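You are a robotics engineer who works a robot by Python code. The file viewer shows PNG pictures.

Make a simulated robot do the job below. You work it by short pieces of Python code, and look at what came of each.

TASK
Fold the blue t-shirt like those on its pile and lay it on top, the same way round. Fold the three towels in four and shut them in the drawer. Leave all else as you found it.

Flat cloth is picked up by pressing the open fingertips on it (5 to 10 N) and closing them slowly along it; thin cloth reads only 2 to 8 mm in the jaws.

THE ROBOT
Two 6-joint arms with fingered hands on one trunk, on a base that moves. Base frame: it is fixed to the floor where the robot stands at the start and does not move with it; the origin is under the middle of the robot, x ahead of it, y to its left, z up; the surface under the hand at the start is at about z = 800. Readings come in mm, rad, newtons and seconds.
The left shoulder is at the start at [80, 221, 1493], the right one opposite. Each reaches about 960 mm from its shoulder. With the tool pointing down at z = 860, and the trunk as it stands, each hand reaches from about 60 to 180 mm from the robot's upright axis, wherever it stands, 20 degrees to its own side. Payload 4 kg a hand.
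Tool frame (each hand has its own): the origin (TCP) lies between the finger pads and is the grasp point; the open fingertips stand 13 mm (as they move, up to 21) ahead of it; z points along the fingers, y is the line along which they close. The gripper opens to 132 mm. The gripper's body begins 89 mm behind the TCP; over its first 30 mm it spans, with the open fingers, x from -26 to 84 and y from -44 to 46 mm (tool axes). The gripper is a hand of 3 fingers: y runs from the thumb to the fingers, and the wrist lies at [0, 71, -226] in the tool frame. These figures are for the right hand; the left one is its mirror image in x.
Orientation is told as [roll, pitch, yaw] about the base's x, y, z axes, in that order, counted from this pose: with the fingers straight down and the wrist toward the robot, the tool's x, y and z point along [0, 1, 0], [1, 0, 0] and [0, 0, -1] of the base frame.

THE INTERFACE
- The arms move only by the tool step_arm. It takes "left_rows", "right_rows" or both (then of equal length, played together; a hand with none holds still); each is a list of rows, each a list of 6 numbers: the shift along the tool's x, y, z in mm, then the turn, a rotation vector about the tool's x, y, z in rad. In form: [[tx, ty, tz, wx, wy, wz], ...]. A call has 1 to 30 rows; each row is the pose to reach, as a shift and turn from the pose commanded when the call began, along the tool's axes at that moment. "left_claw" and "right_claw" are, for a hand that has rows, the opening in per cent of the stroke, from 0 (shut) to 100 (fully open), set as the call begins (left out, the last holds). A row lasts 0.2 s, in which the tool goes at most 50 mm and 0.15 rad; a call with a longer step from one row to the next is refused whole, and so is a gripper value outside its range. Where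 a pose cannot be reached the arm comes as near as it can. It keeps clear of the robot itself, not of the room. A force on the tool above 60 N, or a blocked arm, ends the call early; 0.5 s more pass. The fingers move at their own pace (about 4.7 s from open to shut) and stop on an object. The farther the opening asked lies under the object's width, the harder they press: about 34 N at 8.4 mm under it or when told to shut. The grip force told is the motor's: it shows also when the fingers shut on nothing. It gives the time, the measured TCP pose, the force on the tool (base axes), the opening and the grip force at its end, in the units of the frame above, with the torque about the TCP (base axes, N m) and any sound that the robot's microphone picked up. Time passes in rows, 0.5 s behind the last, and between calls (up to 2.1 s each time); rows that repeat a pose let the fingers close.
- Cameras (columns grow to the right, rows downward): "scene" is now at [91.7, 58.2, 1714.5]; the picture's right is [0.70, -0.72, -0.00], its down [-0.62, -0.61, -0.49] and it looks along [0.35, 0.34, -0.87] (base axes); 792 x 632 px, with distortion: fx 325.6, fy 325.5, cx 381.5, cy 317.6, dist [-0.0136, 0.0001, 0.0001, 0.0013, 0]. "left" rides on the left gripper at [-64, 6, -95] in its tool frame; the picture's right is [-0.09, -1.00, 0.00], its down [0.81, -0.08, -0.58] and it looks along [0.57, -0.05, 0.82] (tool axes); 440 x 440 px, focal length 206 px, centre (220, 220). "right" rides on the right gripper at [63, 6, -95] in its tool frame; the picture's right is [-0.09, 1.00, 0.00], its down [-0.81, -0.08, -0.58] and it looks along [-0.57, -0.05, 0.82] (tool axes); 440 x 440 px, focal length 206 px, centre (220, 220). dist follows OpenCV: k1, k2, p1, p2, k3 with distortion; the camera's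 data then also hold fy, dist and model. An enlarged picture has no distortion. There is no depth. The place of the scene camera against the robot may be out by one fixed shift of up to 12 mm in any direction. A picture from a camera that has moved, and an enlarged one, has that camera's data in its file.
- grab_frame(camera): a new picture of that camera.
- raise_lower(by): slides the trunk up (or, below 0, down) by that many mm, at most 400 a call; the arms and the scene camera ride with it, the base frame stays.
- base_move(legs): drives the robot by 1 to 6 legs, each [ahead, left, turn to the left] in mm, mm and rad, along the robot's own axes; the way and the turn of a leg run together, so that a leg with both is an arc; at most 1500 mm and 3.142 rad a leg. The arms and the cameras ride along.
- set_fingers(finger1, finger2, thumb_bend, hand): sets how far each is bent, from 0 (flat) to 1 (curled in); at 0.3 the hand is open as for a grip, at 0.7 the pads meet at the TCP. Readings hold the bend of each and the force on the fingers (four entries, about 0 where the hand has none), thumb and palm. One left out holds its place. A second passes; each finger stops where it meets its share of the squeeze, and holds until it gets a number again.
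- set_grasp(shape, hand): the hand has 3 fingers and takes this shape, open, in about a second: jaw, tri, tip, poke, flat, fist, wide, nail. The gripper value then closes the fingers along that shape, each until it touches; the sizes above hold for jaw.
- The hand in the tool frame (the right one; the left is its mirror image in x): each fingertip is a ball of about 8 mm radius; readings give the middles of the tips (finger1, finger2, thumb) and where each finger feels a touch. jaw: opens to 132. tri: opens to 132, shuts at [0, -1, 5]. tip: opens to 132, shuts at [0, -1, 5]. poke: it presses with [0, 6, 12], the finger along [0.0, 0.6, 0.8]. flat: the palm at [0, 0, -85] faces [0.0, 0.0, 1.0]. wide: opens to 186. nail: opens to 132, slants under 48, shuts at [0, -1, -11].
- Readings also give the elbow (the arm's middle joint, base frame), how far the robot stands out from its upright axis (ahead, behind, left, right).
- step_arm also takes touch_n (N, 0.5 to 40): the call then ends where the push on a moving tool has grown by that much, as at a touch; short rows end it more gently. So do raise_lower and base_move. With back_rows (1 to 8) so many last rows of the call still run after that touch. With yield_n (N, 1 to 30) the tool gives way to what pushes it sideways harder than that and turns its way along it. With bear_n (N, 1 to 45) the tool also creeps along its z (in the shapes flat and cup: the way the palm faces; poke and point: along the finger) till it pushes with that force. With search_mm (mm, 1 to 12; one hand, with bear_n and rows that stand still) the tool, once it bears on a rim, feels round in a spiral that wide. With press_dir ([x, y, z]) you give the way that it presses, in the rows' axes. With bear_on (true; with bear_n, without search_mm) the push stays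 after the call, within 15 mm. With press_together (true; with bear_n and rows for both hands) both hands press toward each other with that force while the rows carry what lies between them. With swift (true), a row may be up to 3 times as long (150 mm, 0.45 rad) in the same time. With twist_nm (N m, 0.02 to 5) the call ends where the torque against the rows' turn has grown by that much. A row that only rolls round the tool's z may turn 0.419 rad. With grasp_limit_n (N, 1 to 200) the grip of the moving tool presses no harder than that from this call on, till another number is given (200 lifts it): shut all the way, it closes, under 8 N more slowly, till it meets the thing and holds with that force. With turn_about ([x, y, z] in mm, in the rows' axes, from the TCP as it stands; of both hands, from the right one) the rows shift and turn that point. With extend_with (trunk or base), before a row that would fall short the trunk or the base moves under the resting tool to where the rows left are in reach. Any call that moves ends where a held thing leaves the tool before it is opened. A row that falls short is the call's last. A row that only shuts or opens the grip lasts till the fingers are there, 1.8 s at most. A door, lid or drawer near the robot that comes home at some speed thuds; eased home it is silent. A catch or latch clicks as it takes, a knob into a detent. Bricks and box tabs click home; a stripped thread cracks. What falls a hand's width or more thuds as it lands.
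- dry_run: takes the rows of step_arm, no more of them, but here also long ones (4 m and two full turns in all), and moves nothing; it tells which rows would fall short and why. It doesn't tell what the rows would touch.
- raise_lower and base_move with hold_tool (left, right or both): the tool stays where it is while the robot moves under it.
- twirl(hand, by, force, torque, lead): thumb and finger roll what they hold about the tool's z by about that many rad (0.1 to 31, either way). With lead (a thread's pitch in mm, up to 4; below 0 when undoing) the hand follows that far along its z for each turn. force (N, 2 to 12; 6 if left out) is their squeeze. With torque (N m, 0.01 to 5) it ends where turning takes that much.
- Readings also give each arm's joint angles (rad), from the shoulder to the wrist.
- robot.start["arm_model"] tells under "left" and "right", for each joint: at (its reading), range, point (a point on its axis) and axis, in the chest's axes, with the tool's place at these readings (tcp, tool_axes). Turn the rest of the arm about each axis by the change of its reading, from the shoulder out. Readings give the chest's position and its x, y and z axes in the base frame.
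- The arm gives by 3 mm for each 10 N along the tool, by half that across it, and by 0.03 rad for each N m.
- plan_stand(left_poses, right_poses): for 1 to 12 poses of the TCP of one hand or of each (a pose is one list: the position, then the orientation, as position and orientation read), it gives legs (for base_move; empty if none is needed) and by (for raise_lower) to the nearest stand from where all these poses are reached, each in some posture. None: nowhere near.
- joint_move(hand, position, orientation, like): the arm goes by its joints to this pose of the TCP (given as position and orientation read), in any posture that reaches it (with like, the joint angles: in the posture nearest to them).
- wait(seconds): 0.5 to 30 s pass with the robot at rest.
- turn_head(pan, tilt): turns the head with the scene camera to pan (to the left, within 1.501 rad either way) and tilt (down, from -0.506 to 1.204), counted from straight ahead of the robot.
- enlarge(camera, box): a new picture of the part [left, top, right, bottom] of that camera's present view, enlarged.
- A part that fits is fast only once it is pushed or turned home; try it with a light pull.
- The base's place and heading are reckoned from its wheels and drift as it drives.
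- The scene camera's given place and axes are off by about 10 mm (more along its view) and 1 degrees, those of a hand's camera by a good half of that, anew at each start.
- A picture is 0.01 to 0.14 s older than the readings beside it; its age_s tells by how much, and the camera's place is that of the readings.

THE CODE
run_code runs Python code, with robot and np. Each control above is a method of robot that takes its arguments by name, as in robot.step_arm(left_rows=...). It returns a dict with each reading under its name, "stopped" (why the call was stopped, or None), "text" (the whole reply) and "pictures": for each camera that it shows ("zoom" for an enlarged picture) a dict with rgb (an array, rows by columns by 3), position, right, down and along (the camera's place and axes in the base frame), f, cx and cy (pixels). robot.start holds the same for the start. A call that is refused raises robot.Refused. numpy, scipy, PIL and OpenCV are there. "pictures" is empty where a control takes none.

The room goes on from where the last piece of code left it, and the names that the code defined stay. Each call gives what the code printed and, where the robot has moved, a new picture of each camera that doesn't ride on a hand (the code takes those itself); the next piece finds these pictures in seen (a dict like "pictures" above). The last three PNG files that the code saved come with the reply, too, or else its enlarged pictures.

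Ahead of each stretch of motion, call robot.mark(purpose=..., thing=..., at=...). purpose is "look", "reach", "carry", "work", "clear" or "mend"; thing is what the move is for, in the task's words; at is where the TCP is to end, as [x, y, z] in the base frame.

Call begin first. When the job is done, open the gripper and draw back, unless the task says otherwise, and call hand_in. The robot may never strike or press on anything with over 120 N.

Request:
begin()

```text
The code runs in /workdir/runs/start0.
clock: 0.0
left_position: [442.5, 593.4, 897.4]
left_orientation: [-0.002, 0.0, -0.002]
left_ft_force: [0.0, 0.0, 0.0]
left_ft_torque: [0.0, 0.0, 0.0]
left_grip_width: 131.8
left_gripper_force: 0.1
left_shape: jaw
left_bend: [0.3, 0.3, 0.3]
left_finger forces: [0.0, 0.0, 0.0, 0.0, 0.0, 0.0]
left_fingertips: [[-11.5, 74.0, 4.8], [11.7, 74.2, 5.8], [-0.2, -74.6, 4.5]]
left_joint angles: [0.712, 0.559, 0.0, 0.922, -0.478, -1.997, -0.798]
left_elbow: [255.0, 372.0, 1195.0]
right_position: [566.4, 5.3, 898.8]
right_orientation: [0.002, 0.004, 0.003]
right_ft_force: [0.0, 0.0, 0.0]
right_ft_torque: [0.0, 0.0, 0.0]
right_grip_width: 131.8
right_gripper_force: 0.1
right_shape: jaw
right_bend: [0.3, 0.3, 0.3]
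right_finger forces: [0.0, 0.0, 0.1, 0.0, 0.1, 0.0]
right_fingertips: [[11.9, 74.1, 4.6], [-12.0, 73.7, 5.6], [0.1, -75.0, 3.5]]
right_joint angles: [-0.384, 0.698, 0.0, 0.677, 0.271, -2.023, 0.415]
right_elbow: [330.0, -120.0, 1230.0]
trunk travel left (down, up): [-745.0, 95.0]
robot x, y, heading: [5.8, 2.2, -0.003]
stands out: [700.0, 290.0, 650.0, 310.0]
chest position: [4.5, 2.5, 1492.4]
chest axes: [[1.0, 0.0, -0.003], [0.0, 1.0, -0.0016], [0.003, 0.0016, 1.0]]
head pan, tilt: [0.773, 1.058]
at 0 s; pictures: scene
```

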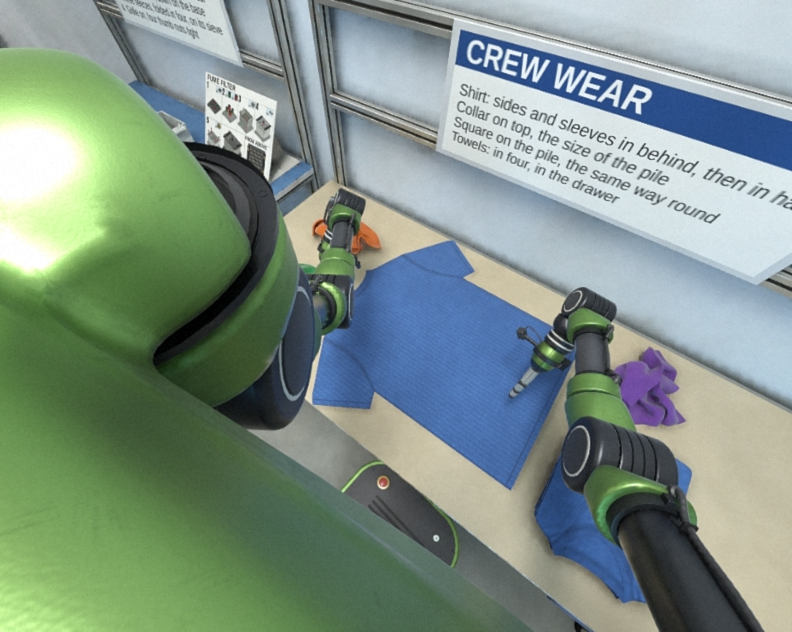

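```python
import json
print(robot.start.keys())
for k,v in robot.start.items():
    if k not in ('pictures','text'): print(k, v)
print([m for m in dir(robot) if not m.startswith('_')])
from PIL import Image
for c in ['left','right']:
    r=robot.grab_frame(camera=c)
    p=r['pictures'][c]
    print({k:v for k,v in p.items() if k!='rgb'})
    Image.fromarray(p['rgb']).resize((880,880)).save(f'{c}.png')
r=robot.enlarge(camera='scene',box=[430,0,792,290])
p=r['pictures']['zoom'];Image.fromarray(p['rgb']).save('z.png')
print({k:v for k,v in robot.start['pictures']['scene'].items() if k!='rgb'})
```

```text
dict_keys(['stopped', 'text', 'clock', 'left_position', 'left_orientation', 'left_ft_force', 'left_ft_torque', 'left_grip_width', 'left_gripper_force', 'left_shape', 'left_bend', 'left_finger forces', 'left_fingertips', 'left_joint angles', 'left_elbow', 'right_position', 'right_orientation', 'right_ft_force', 'right_ft_torque', 'right_grip_width', 'right_gripper_force', 'right_shape', 'right_bend', 'right_finger forces', 'right_fingertips', 'right_joint angles', 'right_elbow', 'trunk travel left (down, up)', 'robot x, y, heading', 'stands out', 'chest position', 'chest axes', 'head pan, tilt', 'pictures', 'arm_model'])
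stopped None
clock 0.0
left_position [442.5, 593.4, 897.4]
left_orientation [-0.002, 0.0, -0.002]
left_ft_force [0.0, 0.0, 0.0]
left_ft_torque [0.0, 0.0, 0.0]
left_grip_width 131.8
left_gripper_force 0.1
left_shape jaw
left_bend [0.3, 0.3, 0.3]
left_finger forces [0.0, 0.0, 0.0, 0.0, 0.0, 0.0]
left_fingertips [[-11.5, 74.0, 4.8], [11.7, 74.2, 5.8], [-0.2, -74.6, 4.5]]
left_joint angles [0.712, 0.559, 0.0, 0.922, -0.478, -1.997, -0.798]
left_elbow [255.0, 372.0, 1195.0]
right_position [566.4, 5.3, 898.8]
right_orientation [0.002, 0.004, 0.003]
right_ft_force [0.0, 0.0, 0.0]
right_ft_torque [0.0, 0.0, 0.0]
right_grip_width 131.8
right_gripper_force 0.1
right_shape jaw
right_bend [0.3, 0.3, 0.3]
right_finger forces [0.0, 0.0, 0.1, 0.0, 0.1, 0.0]
right_fingertips [[11.9, 74.1, 4.6], [-12.0, 73.7, 5.6], [0.1, -75.0, 3.5]]
right_joint angles [-0.384, 0.698, 0.0, 0.677, 0.271, -2.023, 0.415]
right_elbow [330.0, -120.0, 1230.0]
trunk travel left (down, up) [-745.0, 95.0]
robot x, y, heading [5.8, 2.2, -0.003]
stands out [700.0, 290.0, 650.0, 310.0]
chest position [4.5, 2.5, 1492.4]
chest axes [[1.0, 0.0, -0.003], [0.0, 1.0, -0.0016], [0.003, 0.0016, 1.0]]
head pan, tilt [0.773, 1.058]
arm_model {'left': {'at': [0.71209, 0.55816, 0.0, 0.92153, -0.47805, -1.99648, -0.79709], 'range': [[-1.8675, 1.8675], [-1.15192, 2.16421], [0.0, 0.0], [0.03491, 2.56563], [-2.86234, 2.86234], [-2.00713, 2.00713], [-3.00197, 3.00197]], 'point': [[75.2, 218.2, 104.3], [75.5, 218.4, 0.7], [120.9, 257.5, -94.5], [251.1, 369.6, -296.5], [331.1, 438.7, -343.9], [506.5, 590.0, -364.3], [461.8, 590.2, -418.2]], 'axis': [[-0.003, -0.0016, 1.0], [0.6534, -0.757, 0.0007], [0.0, 0.0, 0.0], [0.6534, -0.757, 0.0007], [-0.7541, -0.6508, 0.0878], [0.5498, -0.6988, -0.4577], [0.6386, -0.0016, 0.7695]], 'slides': [False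, False, False, False, False, False, False], 'tcp': [437.1, 590.4, -590.3], 'tool_axes': [[0.001, 1.0, 0.0013], [1.0, -0.001, 0.0054], [0.0054, 0.0013, -1.0]]}, 'right': {'at': [-0.38397, 0.69796, 0.0, 0.67789, 0.27122, -2.02319, 0.41574], 'range': [[-1.8675, 1.8675], [-1.15192, 2.16421], [0.0, 0.0], [0.03491, 2.56563], [-2.86234, 2.86234], [-2.00713, 2.00713], [-3.00197, 3.00197]], 'point': [[75.2, -223.5, 103.6], [75.5, -223.3, 0.0], [142.8, -196.1, -85.9], [326.7, -121.7, -262.0], [419.6, -84.1, -320.1], [631.3, 1.5, -364.4], [586.4, 1.6, -418.1]], 'axis': [[0.003, 0.0016, -1.0], [0.3747, -0.9272, -0.0004], [0.0, 0.0, 0.0], [0.3747, -0.9272, -0.0004], [0.9102, 0.3679, -0.1904], [0.3136, -0.9123, -0.2634], [-0.6412, 0.0011, -0.7674]], 'slides': [False, False, False, False, False, False, False], 'tcp': [561.0, 2.3, -590.1], 'tool_axes': [[-0.0041, 1.0, 0.0049], [1.0, 0.0041, 0.0021], [0.002, 0.0049, -1.0]]}}
['Refused', 'start']
{'position': array([448.3, 530.5, 992. ]), 'right': array([-0.9959, -0.091 ,  0.0024]), 'down': array([-0.0731,  0.8157,  0.574 ]), 'along': array([-0.0542,  0.5714, -0.8189]), 'f': 206.3, 'cx': 220.0, 'cy': 220.0, 'age_s': 0.027}
{'position': array([572.3,  69.4, 993. ]), 'right': array([ 0.996 , -0.0893, -0.0056]), 'down': array([-0.07  , -0.8159,  0.5739]), 'along': array([-0.0558, -0.5712, -0.8189]), 'f': 206.3, 'cx': 220.0, 'cy': 220.0, 'age_s': 0.035}
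{'position': array([  91.7,   58.2, 1714.5]), 'right': array([ 0.699 , -0.7151, -0.0009]), 'down': array([-0.6247, -0.61  , -0.4874]), 'along': array([ 0.348 ,  0.3413, -0.8732]), 'f': 325.6, 'cx': 381.5, 'cy': 317.6, 'fy': 325.5, 'dist': array([-0.0136,  0.0001,  0.0001,  0.0013,  0.    ]), 'model': 'radial', 'age_s': 0.041}
at 0 s; pictures: left.png, right.png, z.png
```

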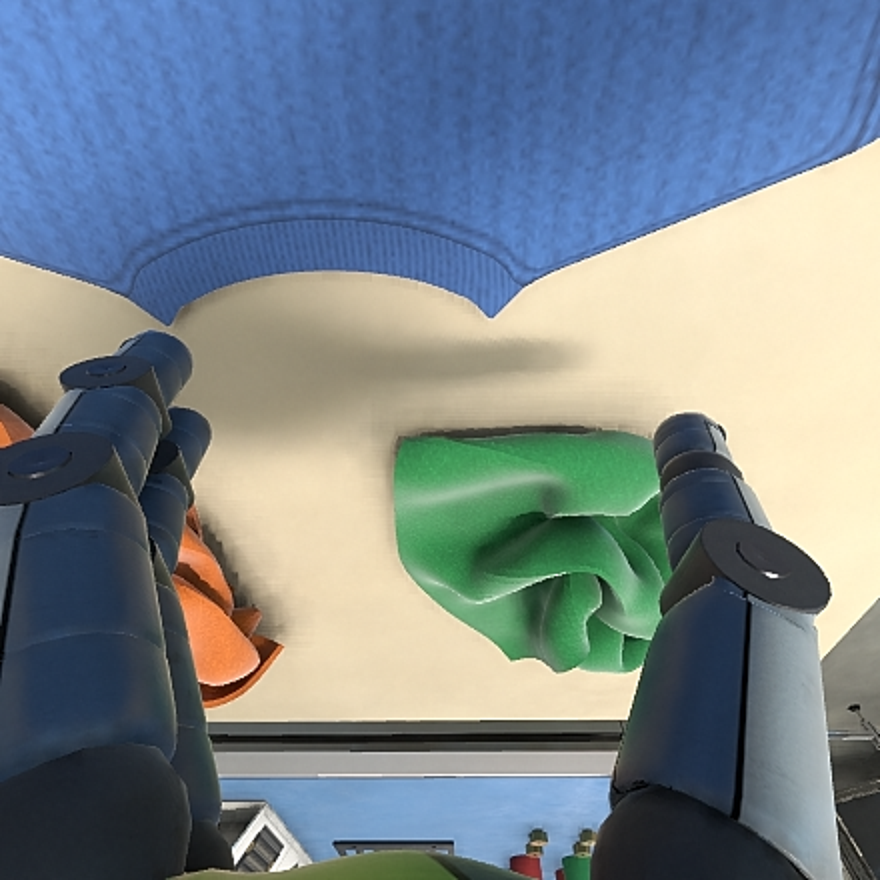

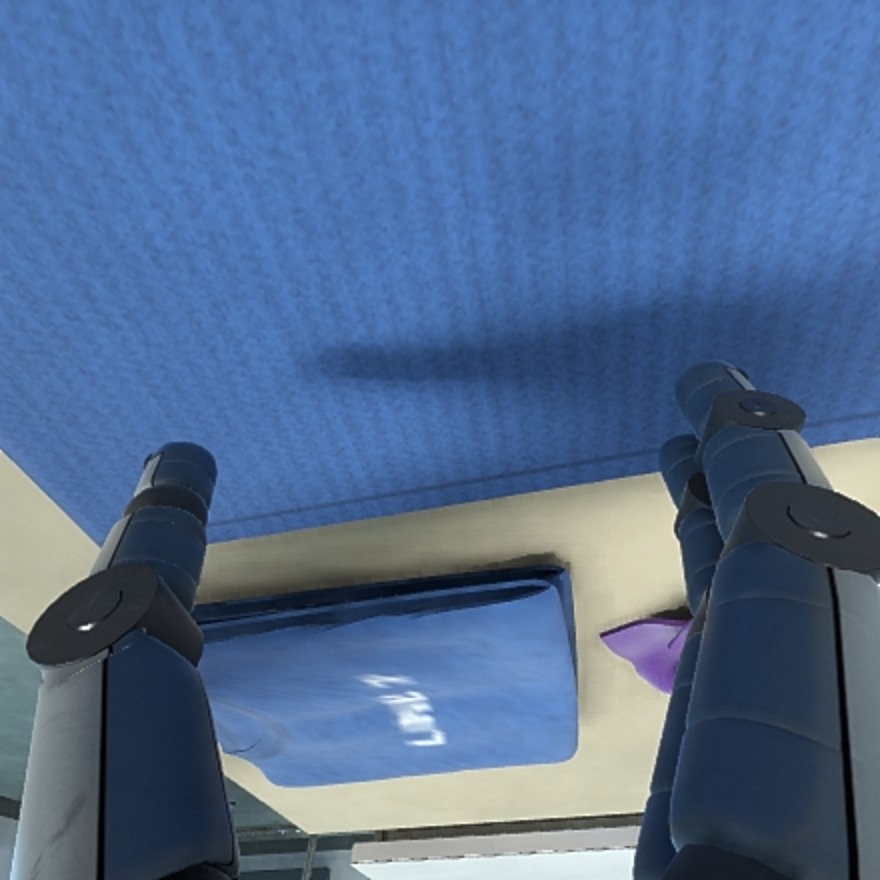

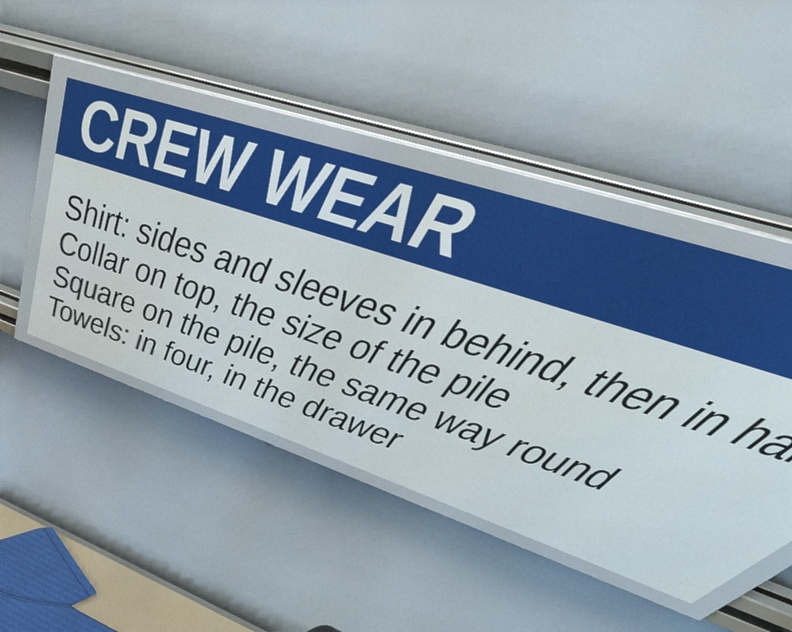

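```python
import cv2, numpy as np
from PIL import Image, ImageDraw
from scipy.spatial.transform import Rotation as Rot
np.set_printoptions(precision=1,suppress=True,linewidth=160)
def proj(p,P):
    P=np.asarray(P,float); d=P-np.array(p['position'])
    x=d@np.array(p['right']); y=d@np.array(p['down']); z=d@np.array(p['along'])
    z=np.where(z<1e-3,1e-3,z)
    x=x/z;y=y/z
    if 'dist' in p and p['dist'] is not None:
        k1,k2,p1,p2,k3=p['dist']; r2=np.minimum(x*x+y*y,9)
        rad=1+k1*r2+k2*r2**2+k3*r2**3
        x,y=x*rad+2*p1*x*y+p2*(r2+2*x*x), y*rad+p1*(r2+2*y*y)+2*p2*x*y
    return np.stack([p['f']*x+p['cx'],p.get('fy',p['f'])*y+p['cy']],-1)
def ray(p,u,v):
    x=(u-p['cx'])/p['f'];y=(v-p['cy'])/p.get('fy',p['f'])
    if 'dist' in p and p['dist'] is not None:
        K=np.array([[p['f'],0,p['cx']],[0,p.get('fy',p['f']),p['cy']],[0,0,1]])
        x,y=cv2.undistortPoints(np.array([[[u,v]]],float),K,np.array(p['dist']))[0,0]
    d=x*np.array(p['right'])+y*np.array(p['down'])+np.array(p['along'])
    return d/np.linalg.norm(d)
def bp(p,u,v,z=800):
    d=ray(p,u,v);o=np.array(p['position']);return o+d*(z-o[2])/d[2]
def ortho(p,xr=(200,900),yr=(-800,900),z=800,s=1.0,grid=100,name=None,pts=None):
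    # up = +x , left=+y
    xs=np.arange(xr[1],xr[0],-1/s);ys=np.arange(yr[1],yr[0],-1/s)
    X,Y=np.meshgrid(xs,ys,indexing='ij')
    uv=proj(p,np.stack([X,Y,np.full_like(X,z)],-1)).astype(np.float32)
    im=cv2.remap(p['rgb'],uv[...,0],uv[...,1],cv2.INTER_CUBIC)
    if grid:
        im=gridon(im,xr,yr,s,grid)
    if pts is not None:
        for q in pts: cv2.circle(im,(int((yr[1]-q[1])*s),int((xr[1]-q[0])*s)),4,(255,0,0),-1)
    if name: Image.fromarray(im).save(name)
    return im
def gridon(im,xr,yr,s,grid):
    ov=im.copy()
    for x in range(int(np.ceil(xr[0]/grid)*grid),int(xr[1])+1,grid):
        r=int(round((xr[1]-x)*s)); cv2.line(ov,(0,r),(im.shape[1],r),(255,255,0),1)
    for y in range(int(np.ceil(yr[0]/grid)*grid),int(yr[1])+1,grid):
        c=int(round((yr[1]-y)*s)); cv2.line(ov,(c,0),(c,im.shape[0]),(255,255,0),1)
    im=cv2.addWeighted(ov,0.35,im,0.65,0)
    for x in range(int(np.ceil(xr[0]/grid)*grid),int(xr[1])+1,grid):
        r=int(round((xr[1]-x)*s)); cv2.putText(im,str(x),(2,r-2),0,0.42,(255,0,0),1,cv2.LINE_AA)
    for y in range(int(np.ceil(yr[0]/grid)*grid),int(yr[1])+1,grid):
        c=int(round((yr[1]-y)*s)); cv2.putText(im,str(y),(c+2,12),0,0.42,(255,0,0),1,cv2.LINE_AA)
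    return im
def grab(c): return robot.grab_frame(camera=c)['pictures'][c]
def save(p,name,s=1):
    im=Image.fromarray(p['rgb']); im.resize((int(im.width*s),int(im.height*s)),Image.BICUBIC).save(name)
S0=robot.start['pictures']['scene']; L0=grab('left'); R0=grab('right')
ortho(S0,s=0.8,name='o0.png')
robot.mark(purpose='look',thing='the pile and the drawer',at=[566,5,899])
r=robot.turn_head(pan=-0.35,tilt=1.1)
print(r['text'])
S1=grab('scene')
ortho(S1,s=0.8,yr=(-900,800),xr=(100,900),name='o1.png')
```

```text
clock: 1.8
left_position: [442.7, 593.4, 897.5]
left_orientation: [-0.003, 0.002, -0.002]
left_ft_force: [0.0, 0.0, -0.1]
left_ft_torque: [0.0, 0.0, 0.0]
left_grip_width: 131.8
left_gripper_force: 0.1
left_shape: jaw
left_bend: [0.3, 0.3, 0.3]
left_finger forces: [0.1, 0.1, 0.0, 0.0, 0.0, 0.0]
left_fingertips: [[-11.5, 74.0, 4.8], [11.7, 74.2, 5.8], [-0.2, -74.6, 4.5]]
left_joint angles: [0.712, 0.56, 0.0, 0.918, -0.478, -1.997, -0.798]
left_elbow: [255.0, 372.0, 1195.0]
right_position: [566.6, 5.0, 898.6]
right_orientation: [0.0, 0.005, 0.003]
right_ft_force: [0.1, 0.0, 0.1]
right_ft_torque: [-0.01, 0.02, 0.0]
right_grip_width: 131.8
right_gripper_force: 0.1
right_shape: jaw
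right_bend: [0.3, 0.3, 0.3]
right_finger forces: [0.0, 0.0, 0.0, 0.1, 0.1, 0.0]
right_fingertips: [[11.9, 74.1, 4.6], [-12.0, 73.7, 5.6], [0.1, -75.0, 3.5]]
right_joint angles: [-0.384, 0.7, 0.0, 0.672, 0.271, -2.023, 0.415]
right_elbow: [331.0, -119.0, 1230.0]
trunk travel left (down, up): [-745.0, 95.0]
robot x, y, heading: [5.8, 2.2, -0.003]
stands out: [700.0, 290.0, 650.0, 310.0]
chest position: [4.5, 2.4, 1492.4]
chest axes: [[1.0, 0.0, -0.003], [0.0, 1.0, -0.0016], [0.003, 0.0016, 1.0]]
head pan, tilt: [-0.353, 1.1]
at 2 s; pictures: scene, o0.png, o1.png
```

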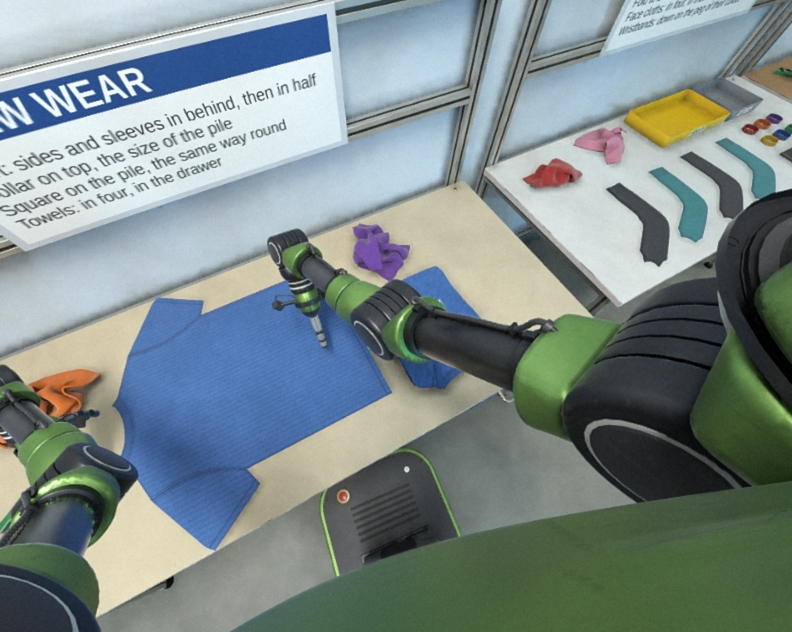

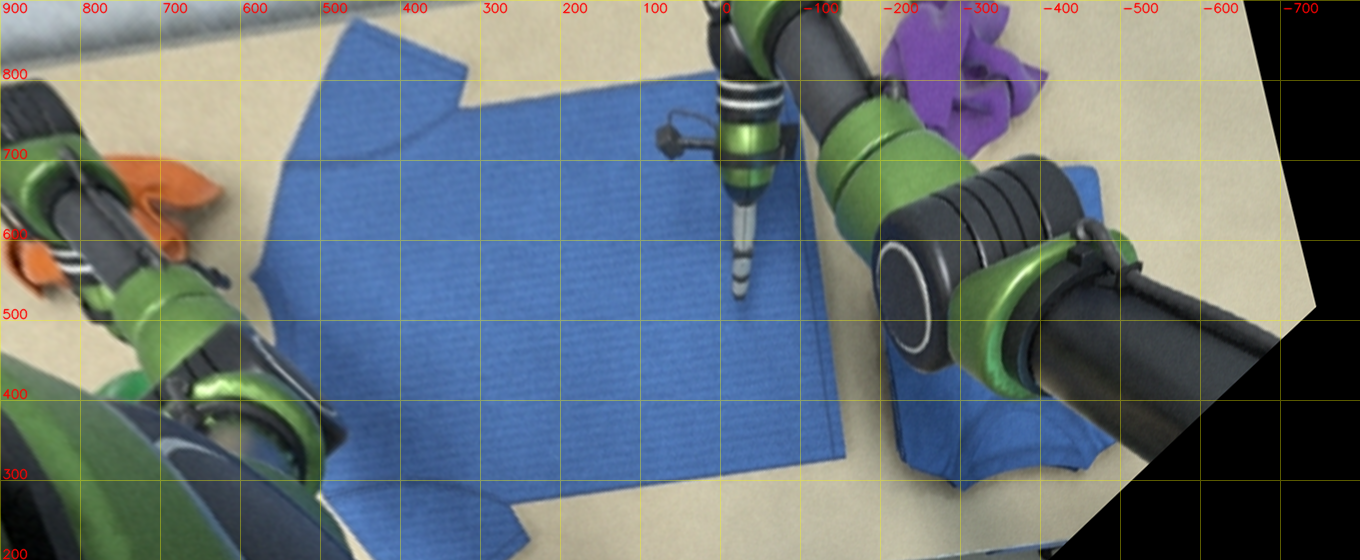

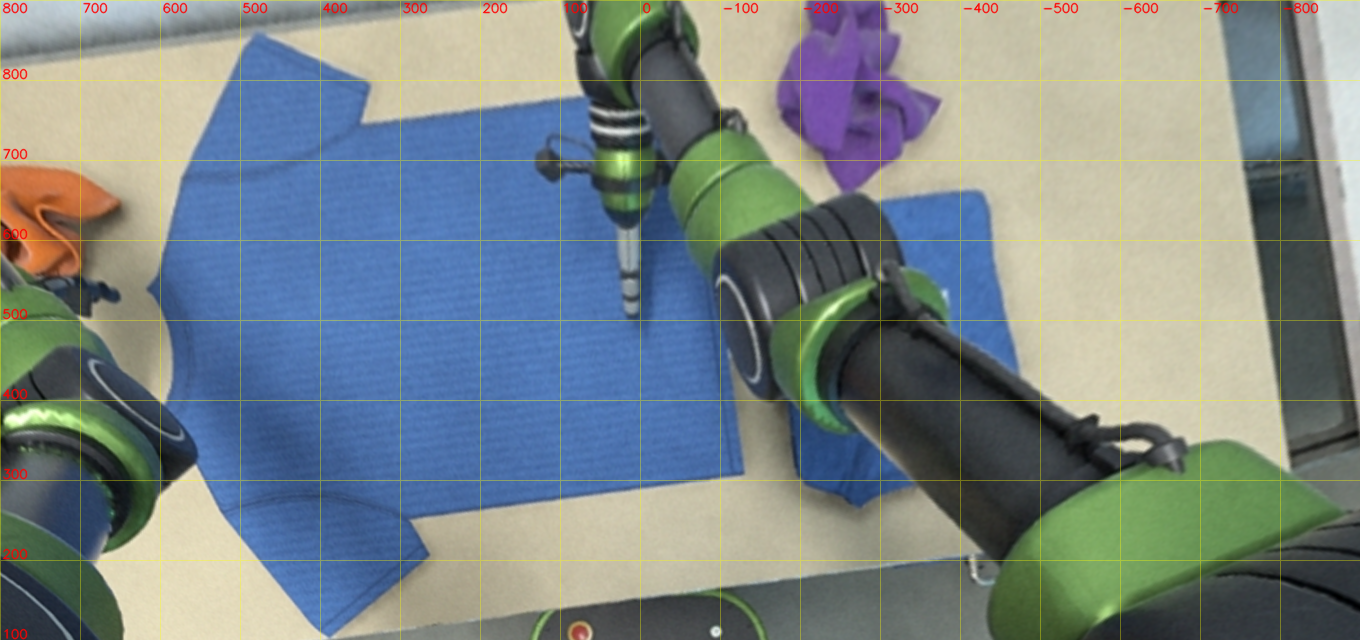

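```python
def zoom(box,name,cam='scene'):
    p=robot.enlarge(camera=cam,box=box)['pictures']['zoom']; Image.fromarray(p['rgb']).save(name); return p
Z1=zoom([440,340,580,450],'z1.png')
Z2=zoom([330,210,530,400],'z2.png')
Z3=zoom([60,480,360,632],'z3.png')
print({k:v for k,v in S1.items() if k!='rgb'})
```

```text
{'position': array([ 105.9,  -23.1, 1711.3]), 'right': array([-0.3, -0.9,  0. ]), 'down': array([-0.8,  0.3, -0.5]), 'along': array([ 0.4, -0.2, -0.9]), 'f': 325.6, 'cx': 381.5, 'cy': 317.6, 'fy': 325.5, 'dist': array([-0.,  0.,  0.,  0.,  0.]), 'model': 'radial', 'age_s': 0.033}
at 2 s; pictures: z1.png, z2.png, z3.png
```

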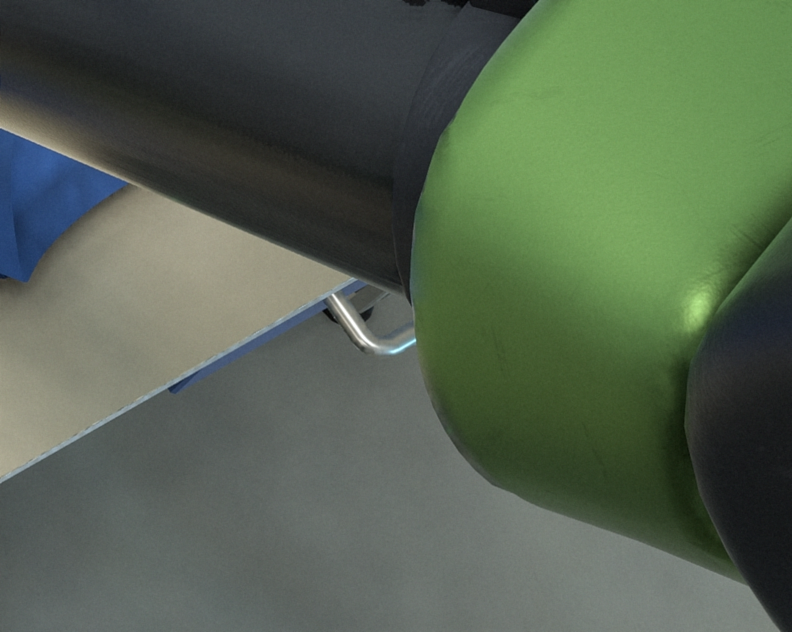

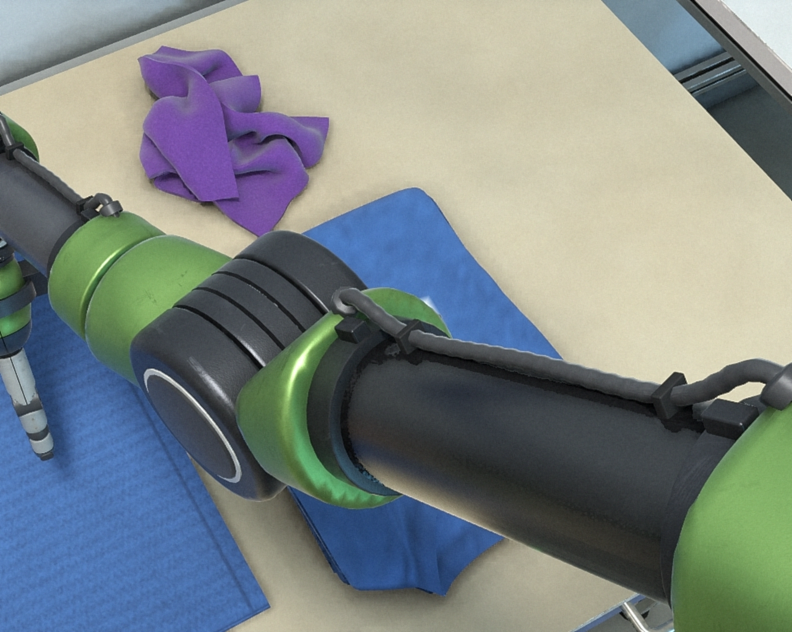

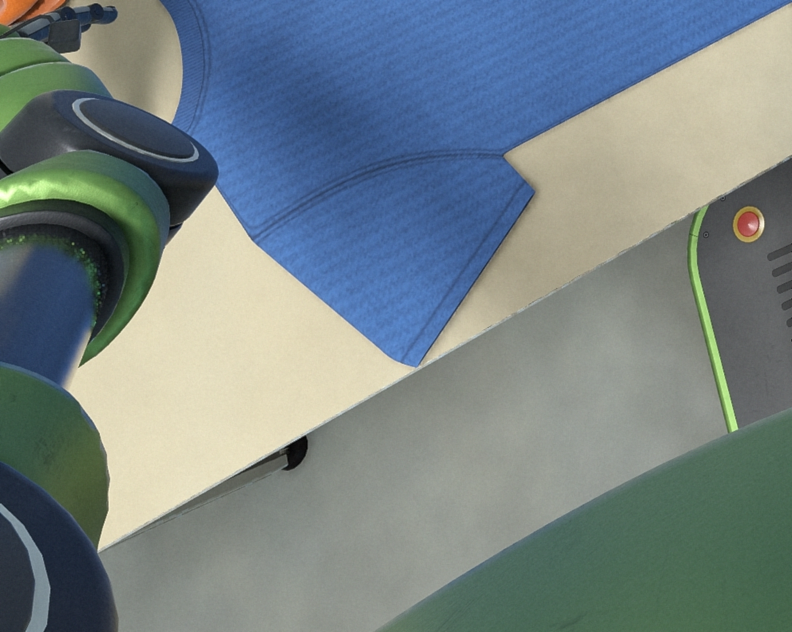

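```python
np.set_printoptions(precision=3,suppress=True,linewidth=160)
R1=grab('right');L1=grab('left')
ortho(R1,xr=(200,950),yr=(-700,200),s=1.1,name='a.png',grid=50)
ortho(L1,xr=(100,850),yr=(300,1100),s=1.1,name='b.png',grid=50)
Z=zoom([80,260,320,420],'c.png','right')
for p in (S0,S1): print({k:v for k,v in p.items() if k!='rgb'})
```

```text
{'position': array([  91.7,   58.2, 1714.5]), 'right': array([ 0.699, -0.715, -0.001]), 'down': array([-0.625, -0.61 , -0.487]), 'along': array([ 0.348,  0.341, -0.873]), 'f': 325.6, 'cx': 381.5, 'cy': 317.6, 'fy': 325.5, 'dist': array([-0.014,  0.   ,  0.   ,  0.001,  0.   ]), 'model': 'radial', 'age_s': 0.041}
{'position': array([ 105.9,  -23.1, 1711.3]), 'right': array([-0.344, -0.939,  0.003]), 'down': array([-0.838,  0.306, -0.452]), 'along': array([ 0.423, -0.158, -0.892]), 'f': 325.6, 'cx': 381.5, 'cy': 317.6, 'fy': 325.5, 'dist': array([-0.014,  0.   ,  0.   ,  0.001,  0.   ]), 'model': 'radial', 'age_s': 0.033}
at 2 s; pictures: a.png, b.png, c.png
```

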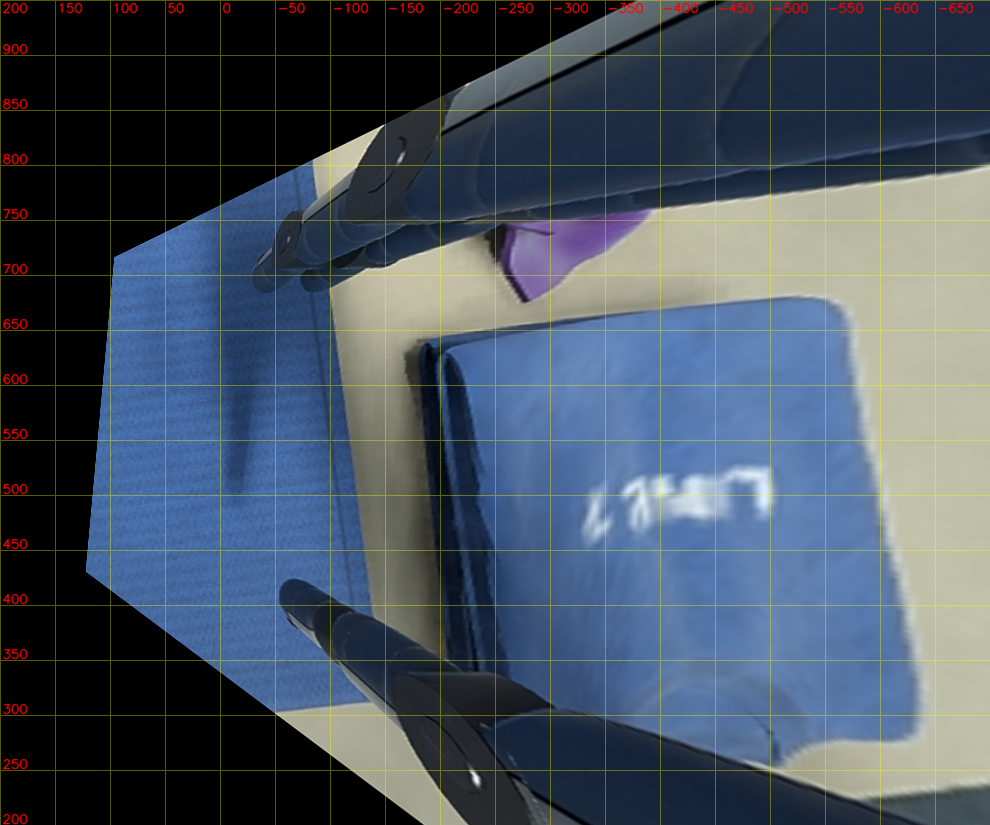

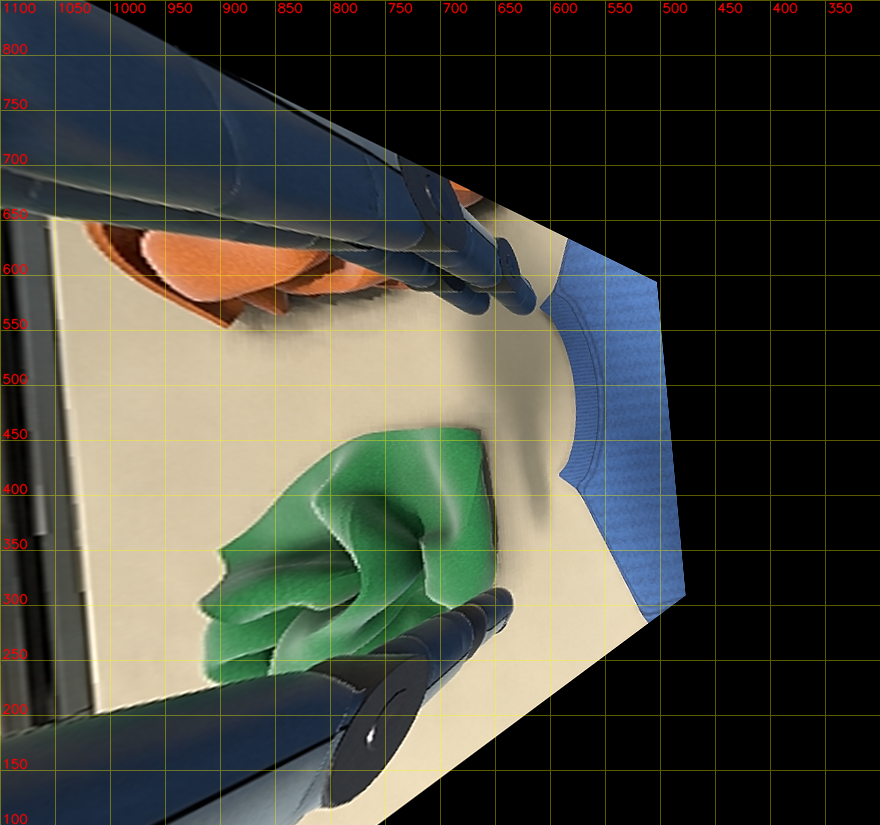

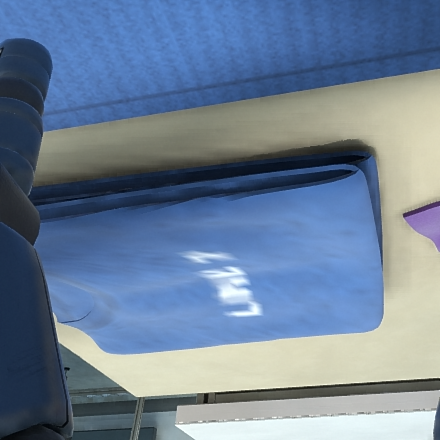

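```python
from scipy.optimize import least_squares
AM=robot.start['arm_model']
R_DOWN=np.array([[0,1,0],[1,0,0],[0,0,-1.]]).T  # columns = tool axes
def rpy2R(o): return Rot.from_euler('xyz',o).as_matrix()@R_DOWN
def R2rpy(R): return Rot.from_matrix(R@R_DOWN.T).as_euler('xyz')
def rod(a,t):
    K=np.array([[0,-a[2],a[1]],[a[2],0,-a[0]],[-a[1],a[0],0]]);return np.eye(3)+np.sin(t)*K+(1-np.cos(t))*K@K
IDX=[0,1,3,4,5,6]
MOD={}
for h in AM:
    m=AM[h]; ax=np.array(m['axis'])[IDX]; ax/=np.linalg.norm(ax,axis=1)[:,None]
    T=np.array(m['tool_axes']).T; U,_,V=np.linalg.svd(T); T=U@V
    MOD[h]=dict(ax=ax,pt=np.array(m['point'])[IDX],at=np.array(m['at'])[IDX],rg=np.array(m['range'])[IDX],tcp=np.array(m['tcp']),T=T)
def fk(h,q,full=False):
    m=MOD[h];R=np.eye(3);t=np.zeros(3);A=[];P=[]
    for i in range(6):
        A.append(R@m['ax'][i]);P.append(R@m['pt'][i]+t)
        Ri=rod(m['ax'][i],q[i]-m['at'][i]); ti=m['pt'][i]-Ri@m['pt'][i]
        t=R@ti+t;R=R@Ri
    p=R@m['tcp']+t;T=R@m['T']
    return (p,T,np.array(A),np.array(P)) if full else (p,T)
def ik(h,p,T,q0,it=60,margin=0.0):
    m=MOD[h];q=np.array(q0,float)
    for k in range(it):
        pp,TT,A,P=fk(h,q,True)
        e=np.r_[p-pp,300*Rot.from_matrix(T@TT.T).as_rotvec()]
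        if np.linalg.norm(e)<0.2:break
        J=np.vstack([np.cross(A,pp-P).T,300*A.T])
        dq=np.linalg.solve(J.T@J+np.eye(6)*100,J.T@e)
        n=np.abs(dq).max()
        if n>0.4:dq*=0.4/n
        q=np.clip(q+dq,m['rg'][:,0]+margin,m['rg'][:,1]-margin)
    return q,np.linalg.norm(e)
ST=dict(robot.start)
def chest(st=None):
    st=st or ST
    return np.array(st['chest position']),np.array(st['chest axes']).T
def qnow(h): return np.array(ST[h+'_joint angles'])[IDX]
for h in AM:
    p,T,A,P=fk(h,qnow(h),True);c,C=chest();print(c+C@p,R2rpy(C@T));print(P)
    print(np.linalg.norm(np.diff(P,axis=0),axis=1))
def reachmap(h,z,rpy,dz=0,xs=range(100,951,50),ys=range(700,-701,-100),q0=None):
    c,C=chest();c=c+[0,0,dz];T=C.T@rpy2R(rpy)
    print(h,z,rpy,dz,'ys',list(ys))
    for x in list(xs)[::-1]:
        s=''
        for y in ys:
            p=C.T@(np.array([x,y,z])-c)
            best=None
            for qq in ([qnow(h)] if q0 is None else q0):
                q,e=ik(h,p,T,qq,40)
                if e<1: best=q;break
            s+= ' %5.2f'%best[4] if best is not None else '     .'
        print(x,s)
reachmap('right',810,[0,0,0])
reachmap('right',810,[0,-0.4,0])
```

```text
[440.269 592.166 900.434] [-0.    -0.003 -0.002]
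[[  75.2    218.2    104.3  ]
 [  75.5    218.4      0.7  ]
 [ 251.302  369.747 -296.305]
 [ 331.356  438.881 -343.567]
 [ 506.789  590.183 -363.663]
 [ 462.125  590.404 -417.593]]
[103.601 376.862 115.851 232.536  70.024]
[563.53    3.805 900.383] [0.003 0.001 0.005]
[[  75.2   -223.5    103.6  ]
 [  75.5   -223.3     -0.   ]
 [ 326.707 -121.689 -261.989]
 [ 419.56   -84.104 -320.174]
 [ 631.222    1.488 -364.668]
 [ 586.293    1.562 -418.344]]
[103.601 376.919 115.844 232.609  69.998]
right 810 [0, 0, 0] 0 ys [700, 600, 500, 400, 300, 200, 100, 0, -100, -200, -300, -400, -500, -600, -700]
950      .     .     .     .     .     .     .     .     .     .     .     .     .     .     .
900      .     .     .     .     .     .     .     .     .     .     .     .     .     .     .
850      .     .     .     .     .     .     .     .     .     .     .     .     .     .     .
800      .     .     .     .     .     .     .     .     .     .     .     .     .     .     .
750      .     .     .     .     .     .     .     .     .     .     .     .     .     .     .
700      .     .     .     .     .     .     .     .     .     .     .     .     .     .     .
650      .     .     .     .     .     .     .     .     .     .     .     .     .     .     .
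600      .     .     .     .     .     .     .     .     .     .     .     .     .     .     .
550      .     .     .     .     .     .     .     . -1.77 -1.88 -1.84     .     .     .     .
500      .     .     .     .     .     .     . -1.84 -1.97     . -2.00 -1.91     .     .     .
450      .     .     .     .     .     . -1.74 -1.95     .     .     . -2.00 -1.85     .     .
400      .     .     .     .     .     . -1.84 -1.99     .     .     .     . -1.92 -1.69     .
350      .     .     .     .     . -1.65 -1.88 -2.01     .     .     .     . -1.94 -1.77     .
300      .     .     .     .     . -1.70 -1.87 -1.99     .     .     .     . -1.93 -1.79     .
250      .     .     .     .     . -1.70 -1.85 -1.96     .     .     . -2.00 -1.89 -1.77 -1.56
200      .     .     .     . -1.40 -1.68 -1.80 -1.89 -1.99     .     . -1.93 -1.84 -1.74 -1.57
150      .     .     .     . -1.44 -1.64 -1.73 -1.80 -1.90 -2.00 -1.95 -1.84 -1.76 -1.68 -1.55
100      .     .     .     . -1.42 -1.58 -1.65 -1.69 -1.76 -1.92 -1.82 -1.71 -1.67 -1.61 -1.51
right 810 [0, -0.4, 0] 0 ys [700, 600, 500, 400, 300, 200, 100, 0, -100, -200, -300, -400, -500, -600, -700]
950      .     .     .     .     .     .     .     .     .     .     .     .     .     .     .
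900      .     .     .     .     .     .     .     .     .     .     .     .     .     .     .
850      .     .     .     .     .     .     .     .     .     .     .     .     .     .     .
800      .     .     .     .     .     .     .     .     .     .     .     .     .     .     .
750      .     .     .     .     .     .     .     .     .     .     .     .     .     .     .
700      .     .     .     .     .     .     .     .     .     .     .     .     .     .     .
650      .     .     .     .     .     .     .     . -1.41 -1.50 -1.47     .     .     .     .
600      .     .     .     .     .     .     . -1.49 -1.61 -1.65 -1.63 -1.56     .     .     .
550      .     .     .     .     .     . -1.44 -1.62 -1.69 -1.72 -1.71 -1.66 -1.54     .     .
500      .     .     .     .     .     . -1.56 -1.68 -1.74 -1.76 -1.75 -1.71 -1.62 -1.42     .
450      .     .     .     .     . -1.41 -1.61 -1.70 -1.75 -1.77 -1.76 -1.73 -1.66 -1.52     .
400      .     .     .     .     . -1.49 -1.64 -1.71 -1.75 -1.77 -1.76 -1.73 -1.67 -1.57 -1.25
350      .     .     .     .     . -1.52 -1.64 -1.70 -1.73 -1.74 -1.74 -1.71 -1.67 -1.58 -1.39
300      .     .     .     . -1.27 -1.53 -1.63 -1.67 -1.69 -1.70 -1.69 -1.68 -1.65 -1.58 -1.43
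250      .     .     .     . -1.33 -1.53 -1.60 -1.62 -1.63 -1.64 -1.63 -1.63 -1.61 -1.57 -1.44
200      .     .     .     . -1.34 -1.51 -1.56 -1.56 -1.54 -1.56 -1.54 -1.56 -1.57 -1.54 -1.43
150      .     .     .     . -1.33 -1.48 -1.52 -1.50 -1.43 -1.46 -1.42 -1.47 -1.52 -1.51 -1.42
100      .     .     .     . -1.31 -1.45 -1.48 -1.43 -1.31 -1.10 -1.24 -1.39 -1.46 -1.47 -1.39
at 2 s; pictures: none, as the robot has not moved
```

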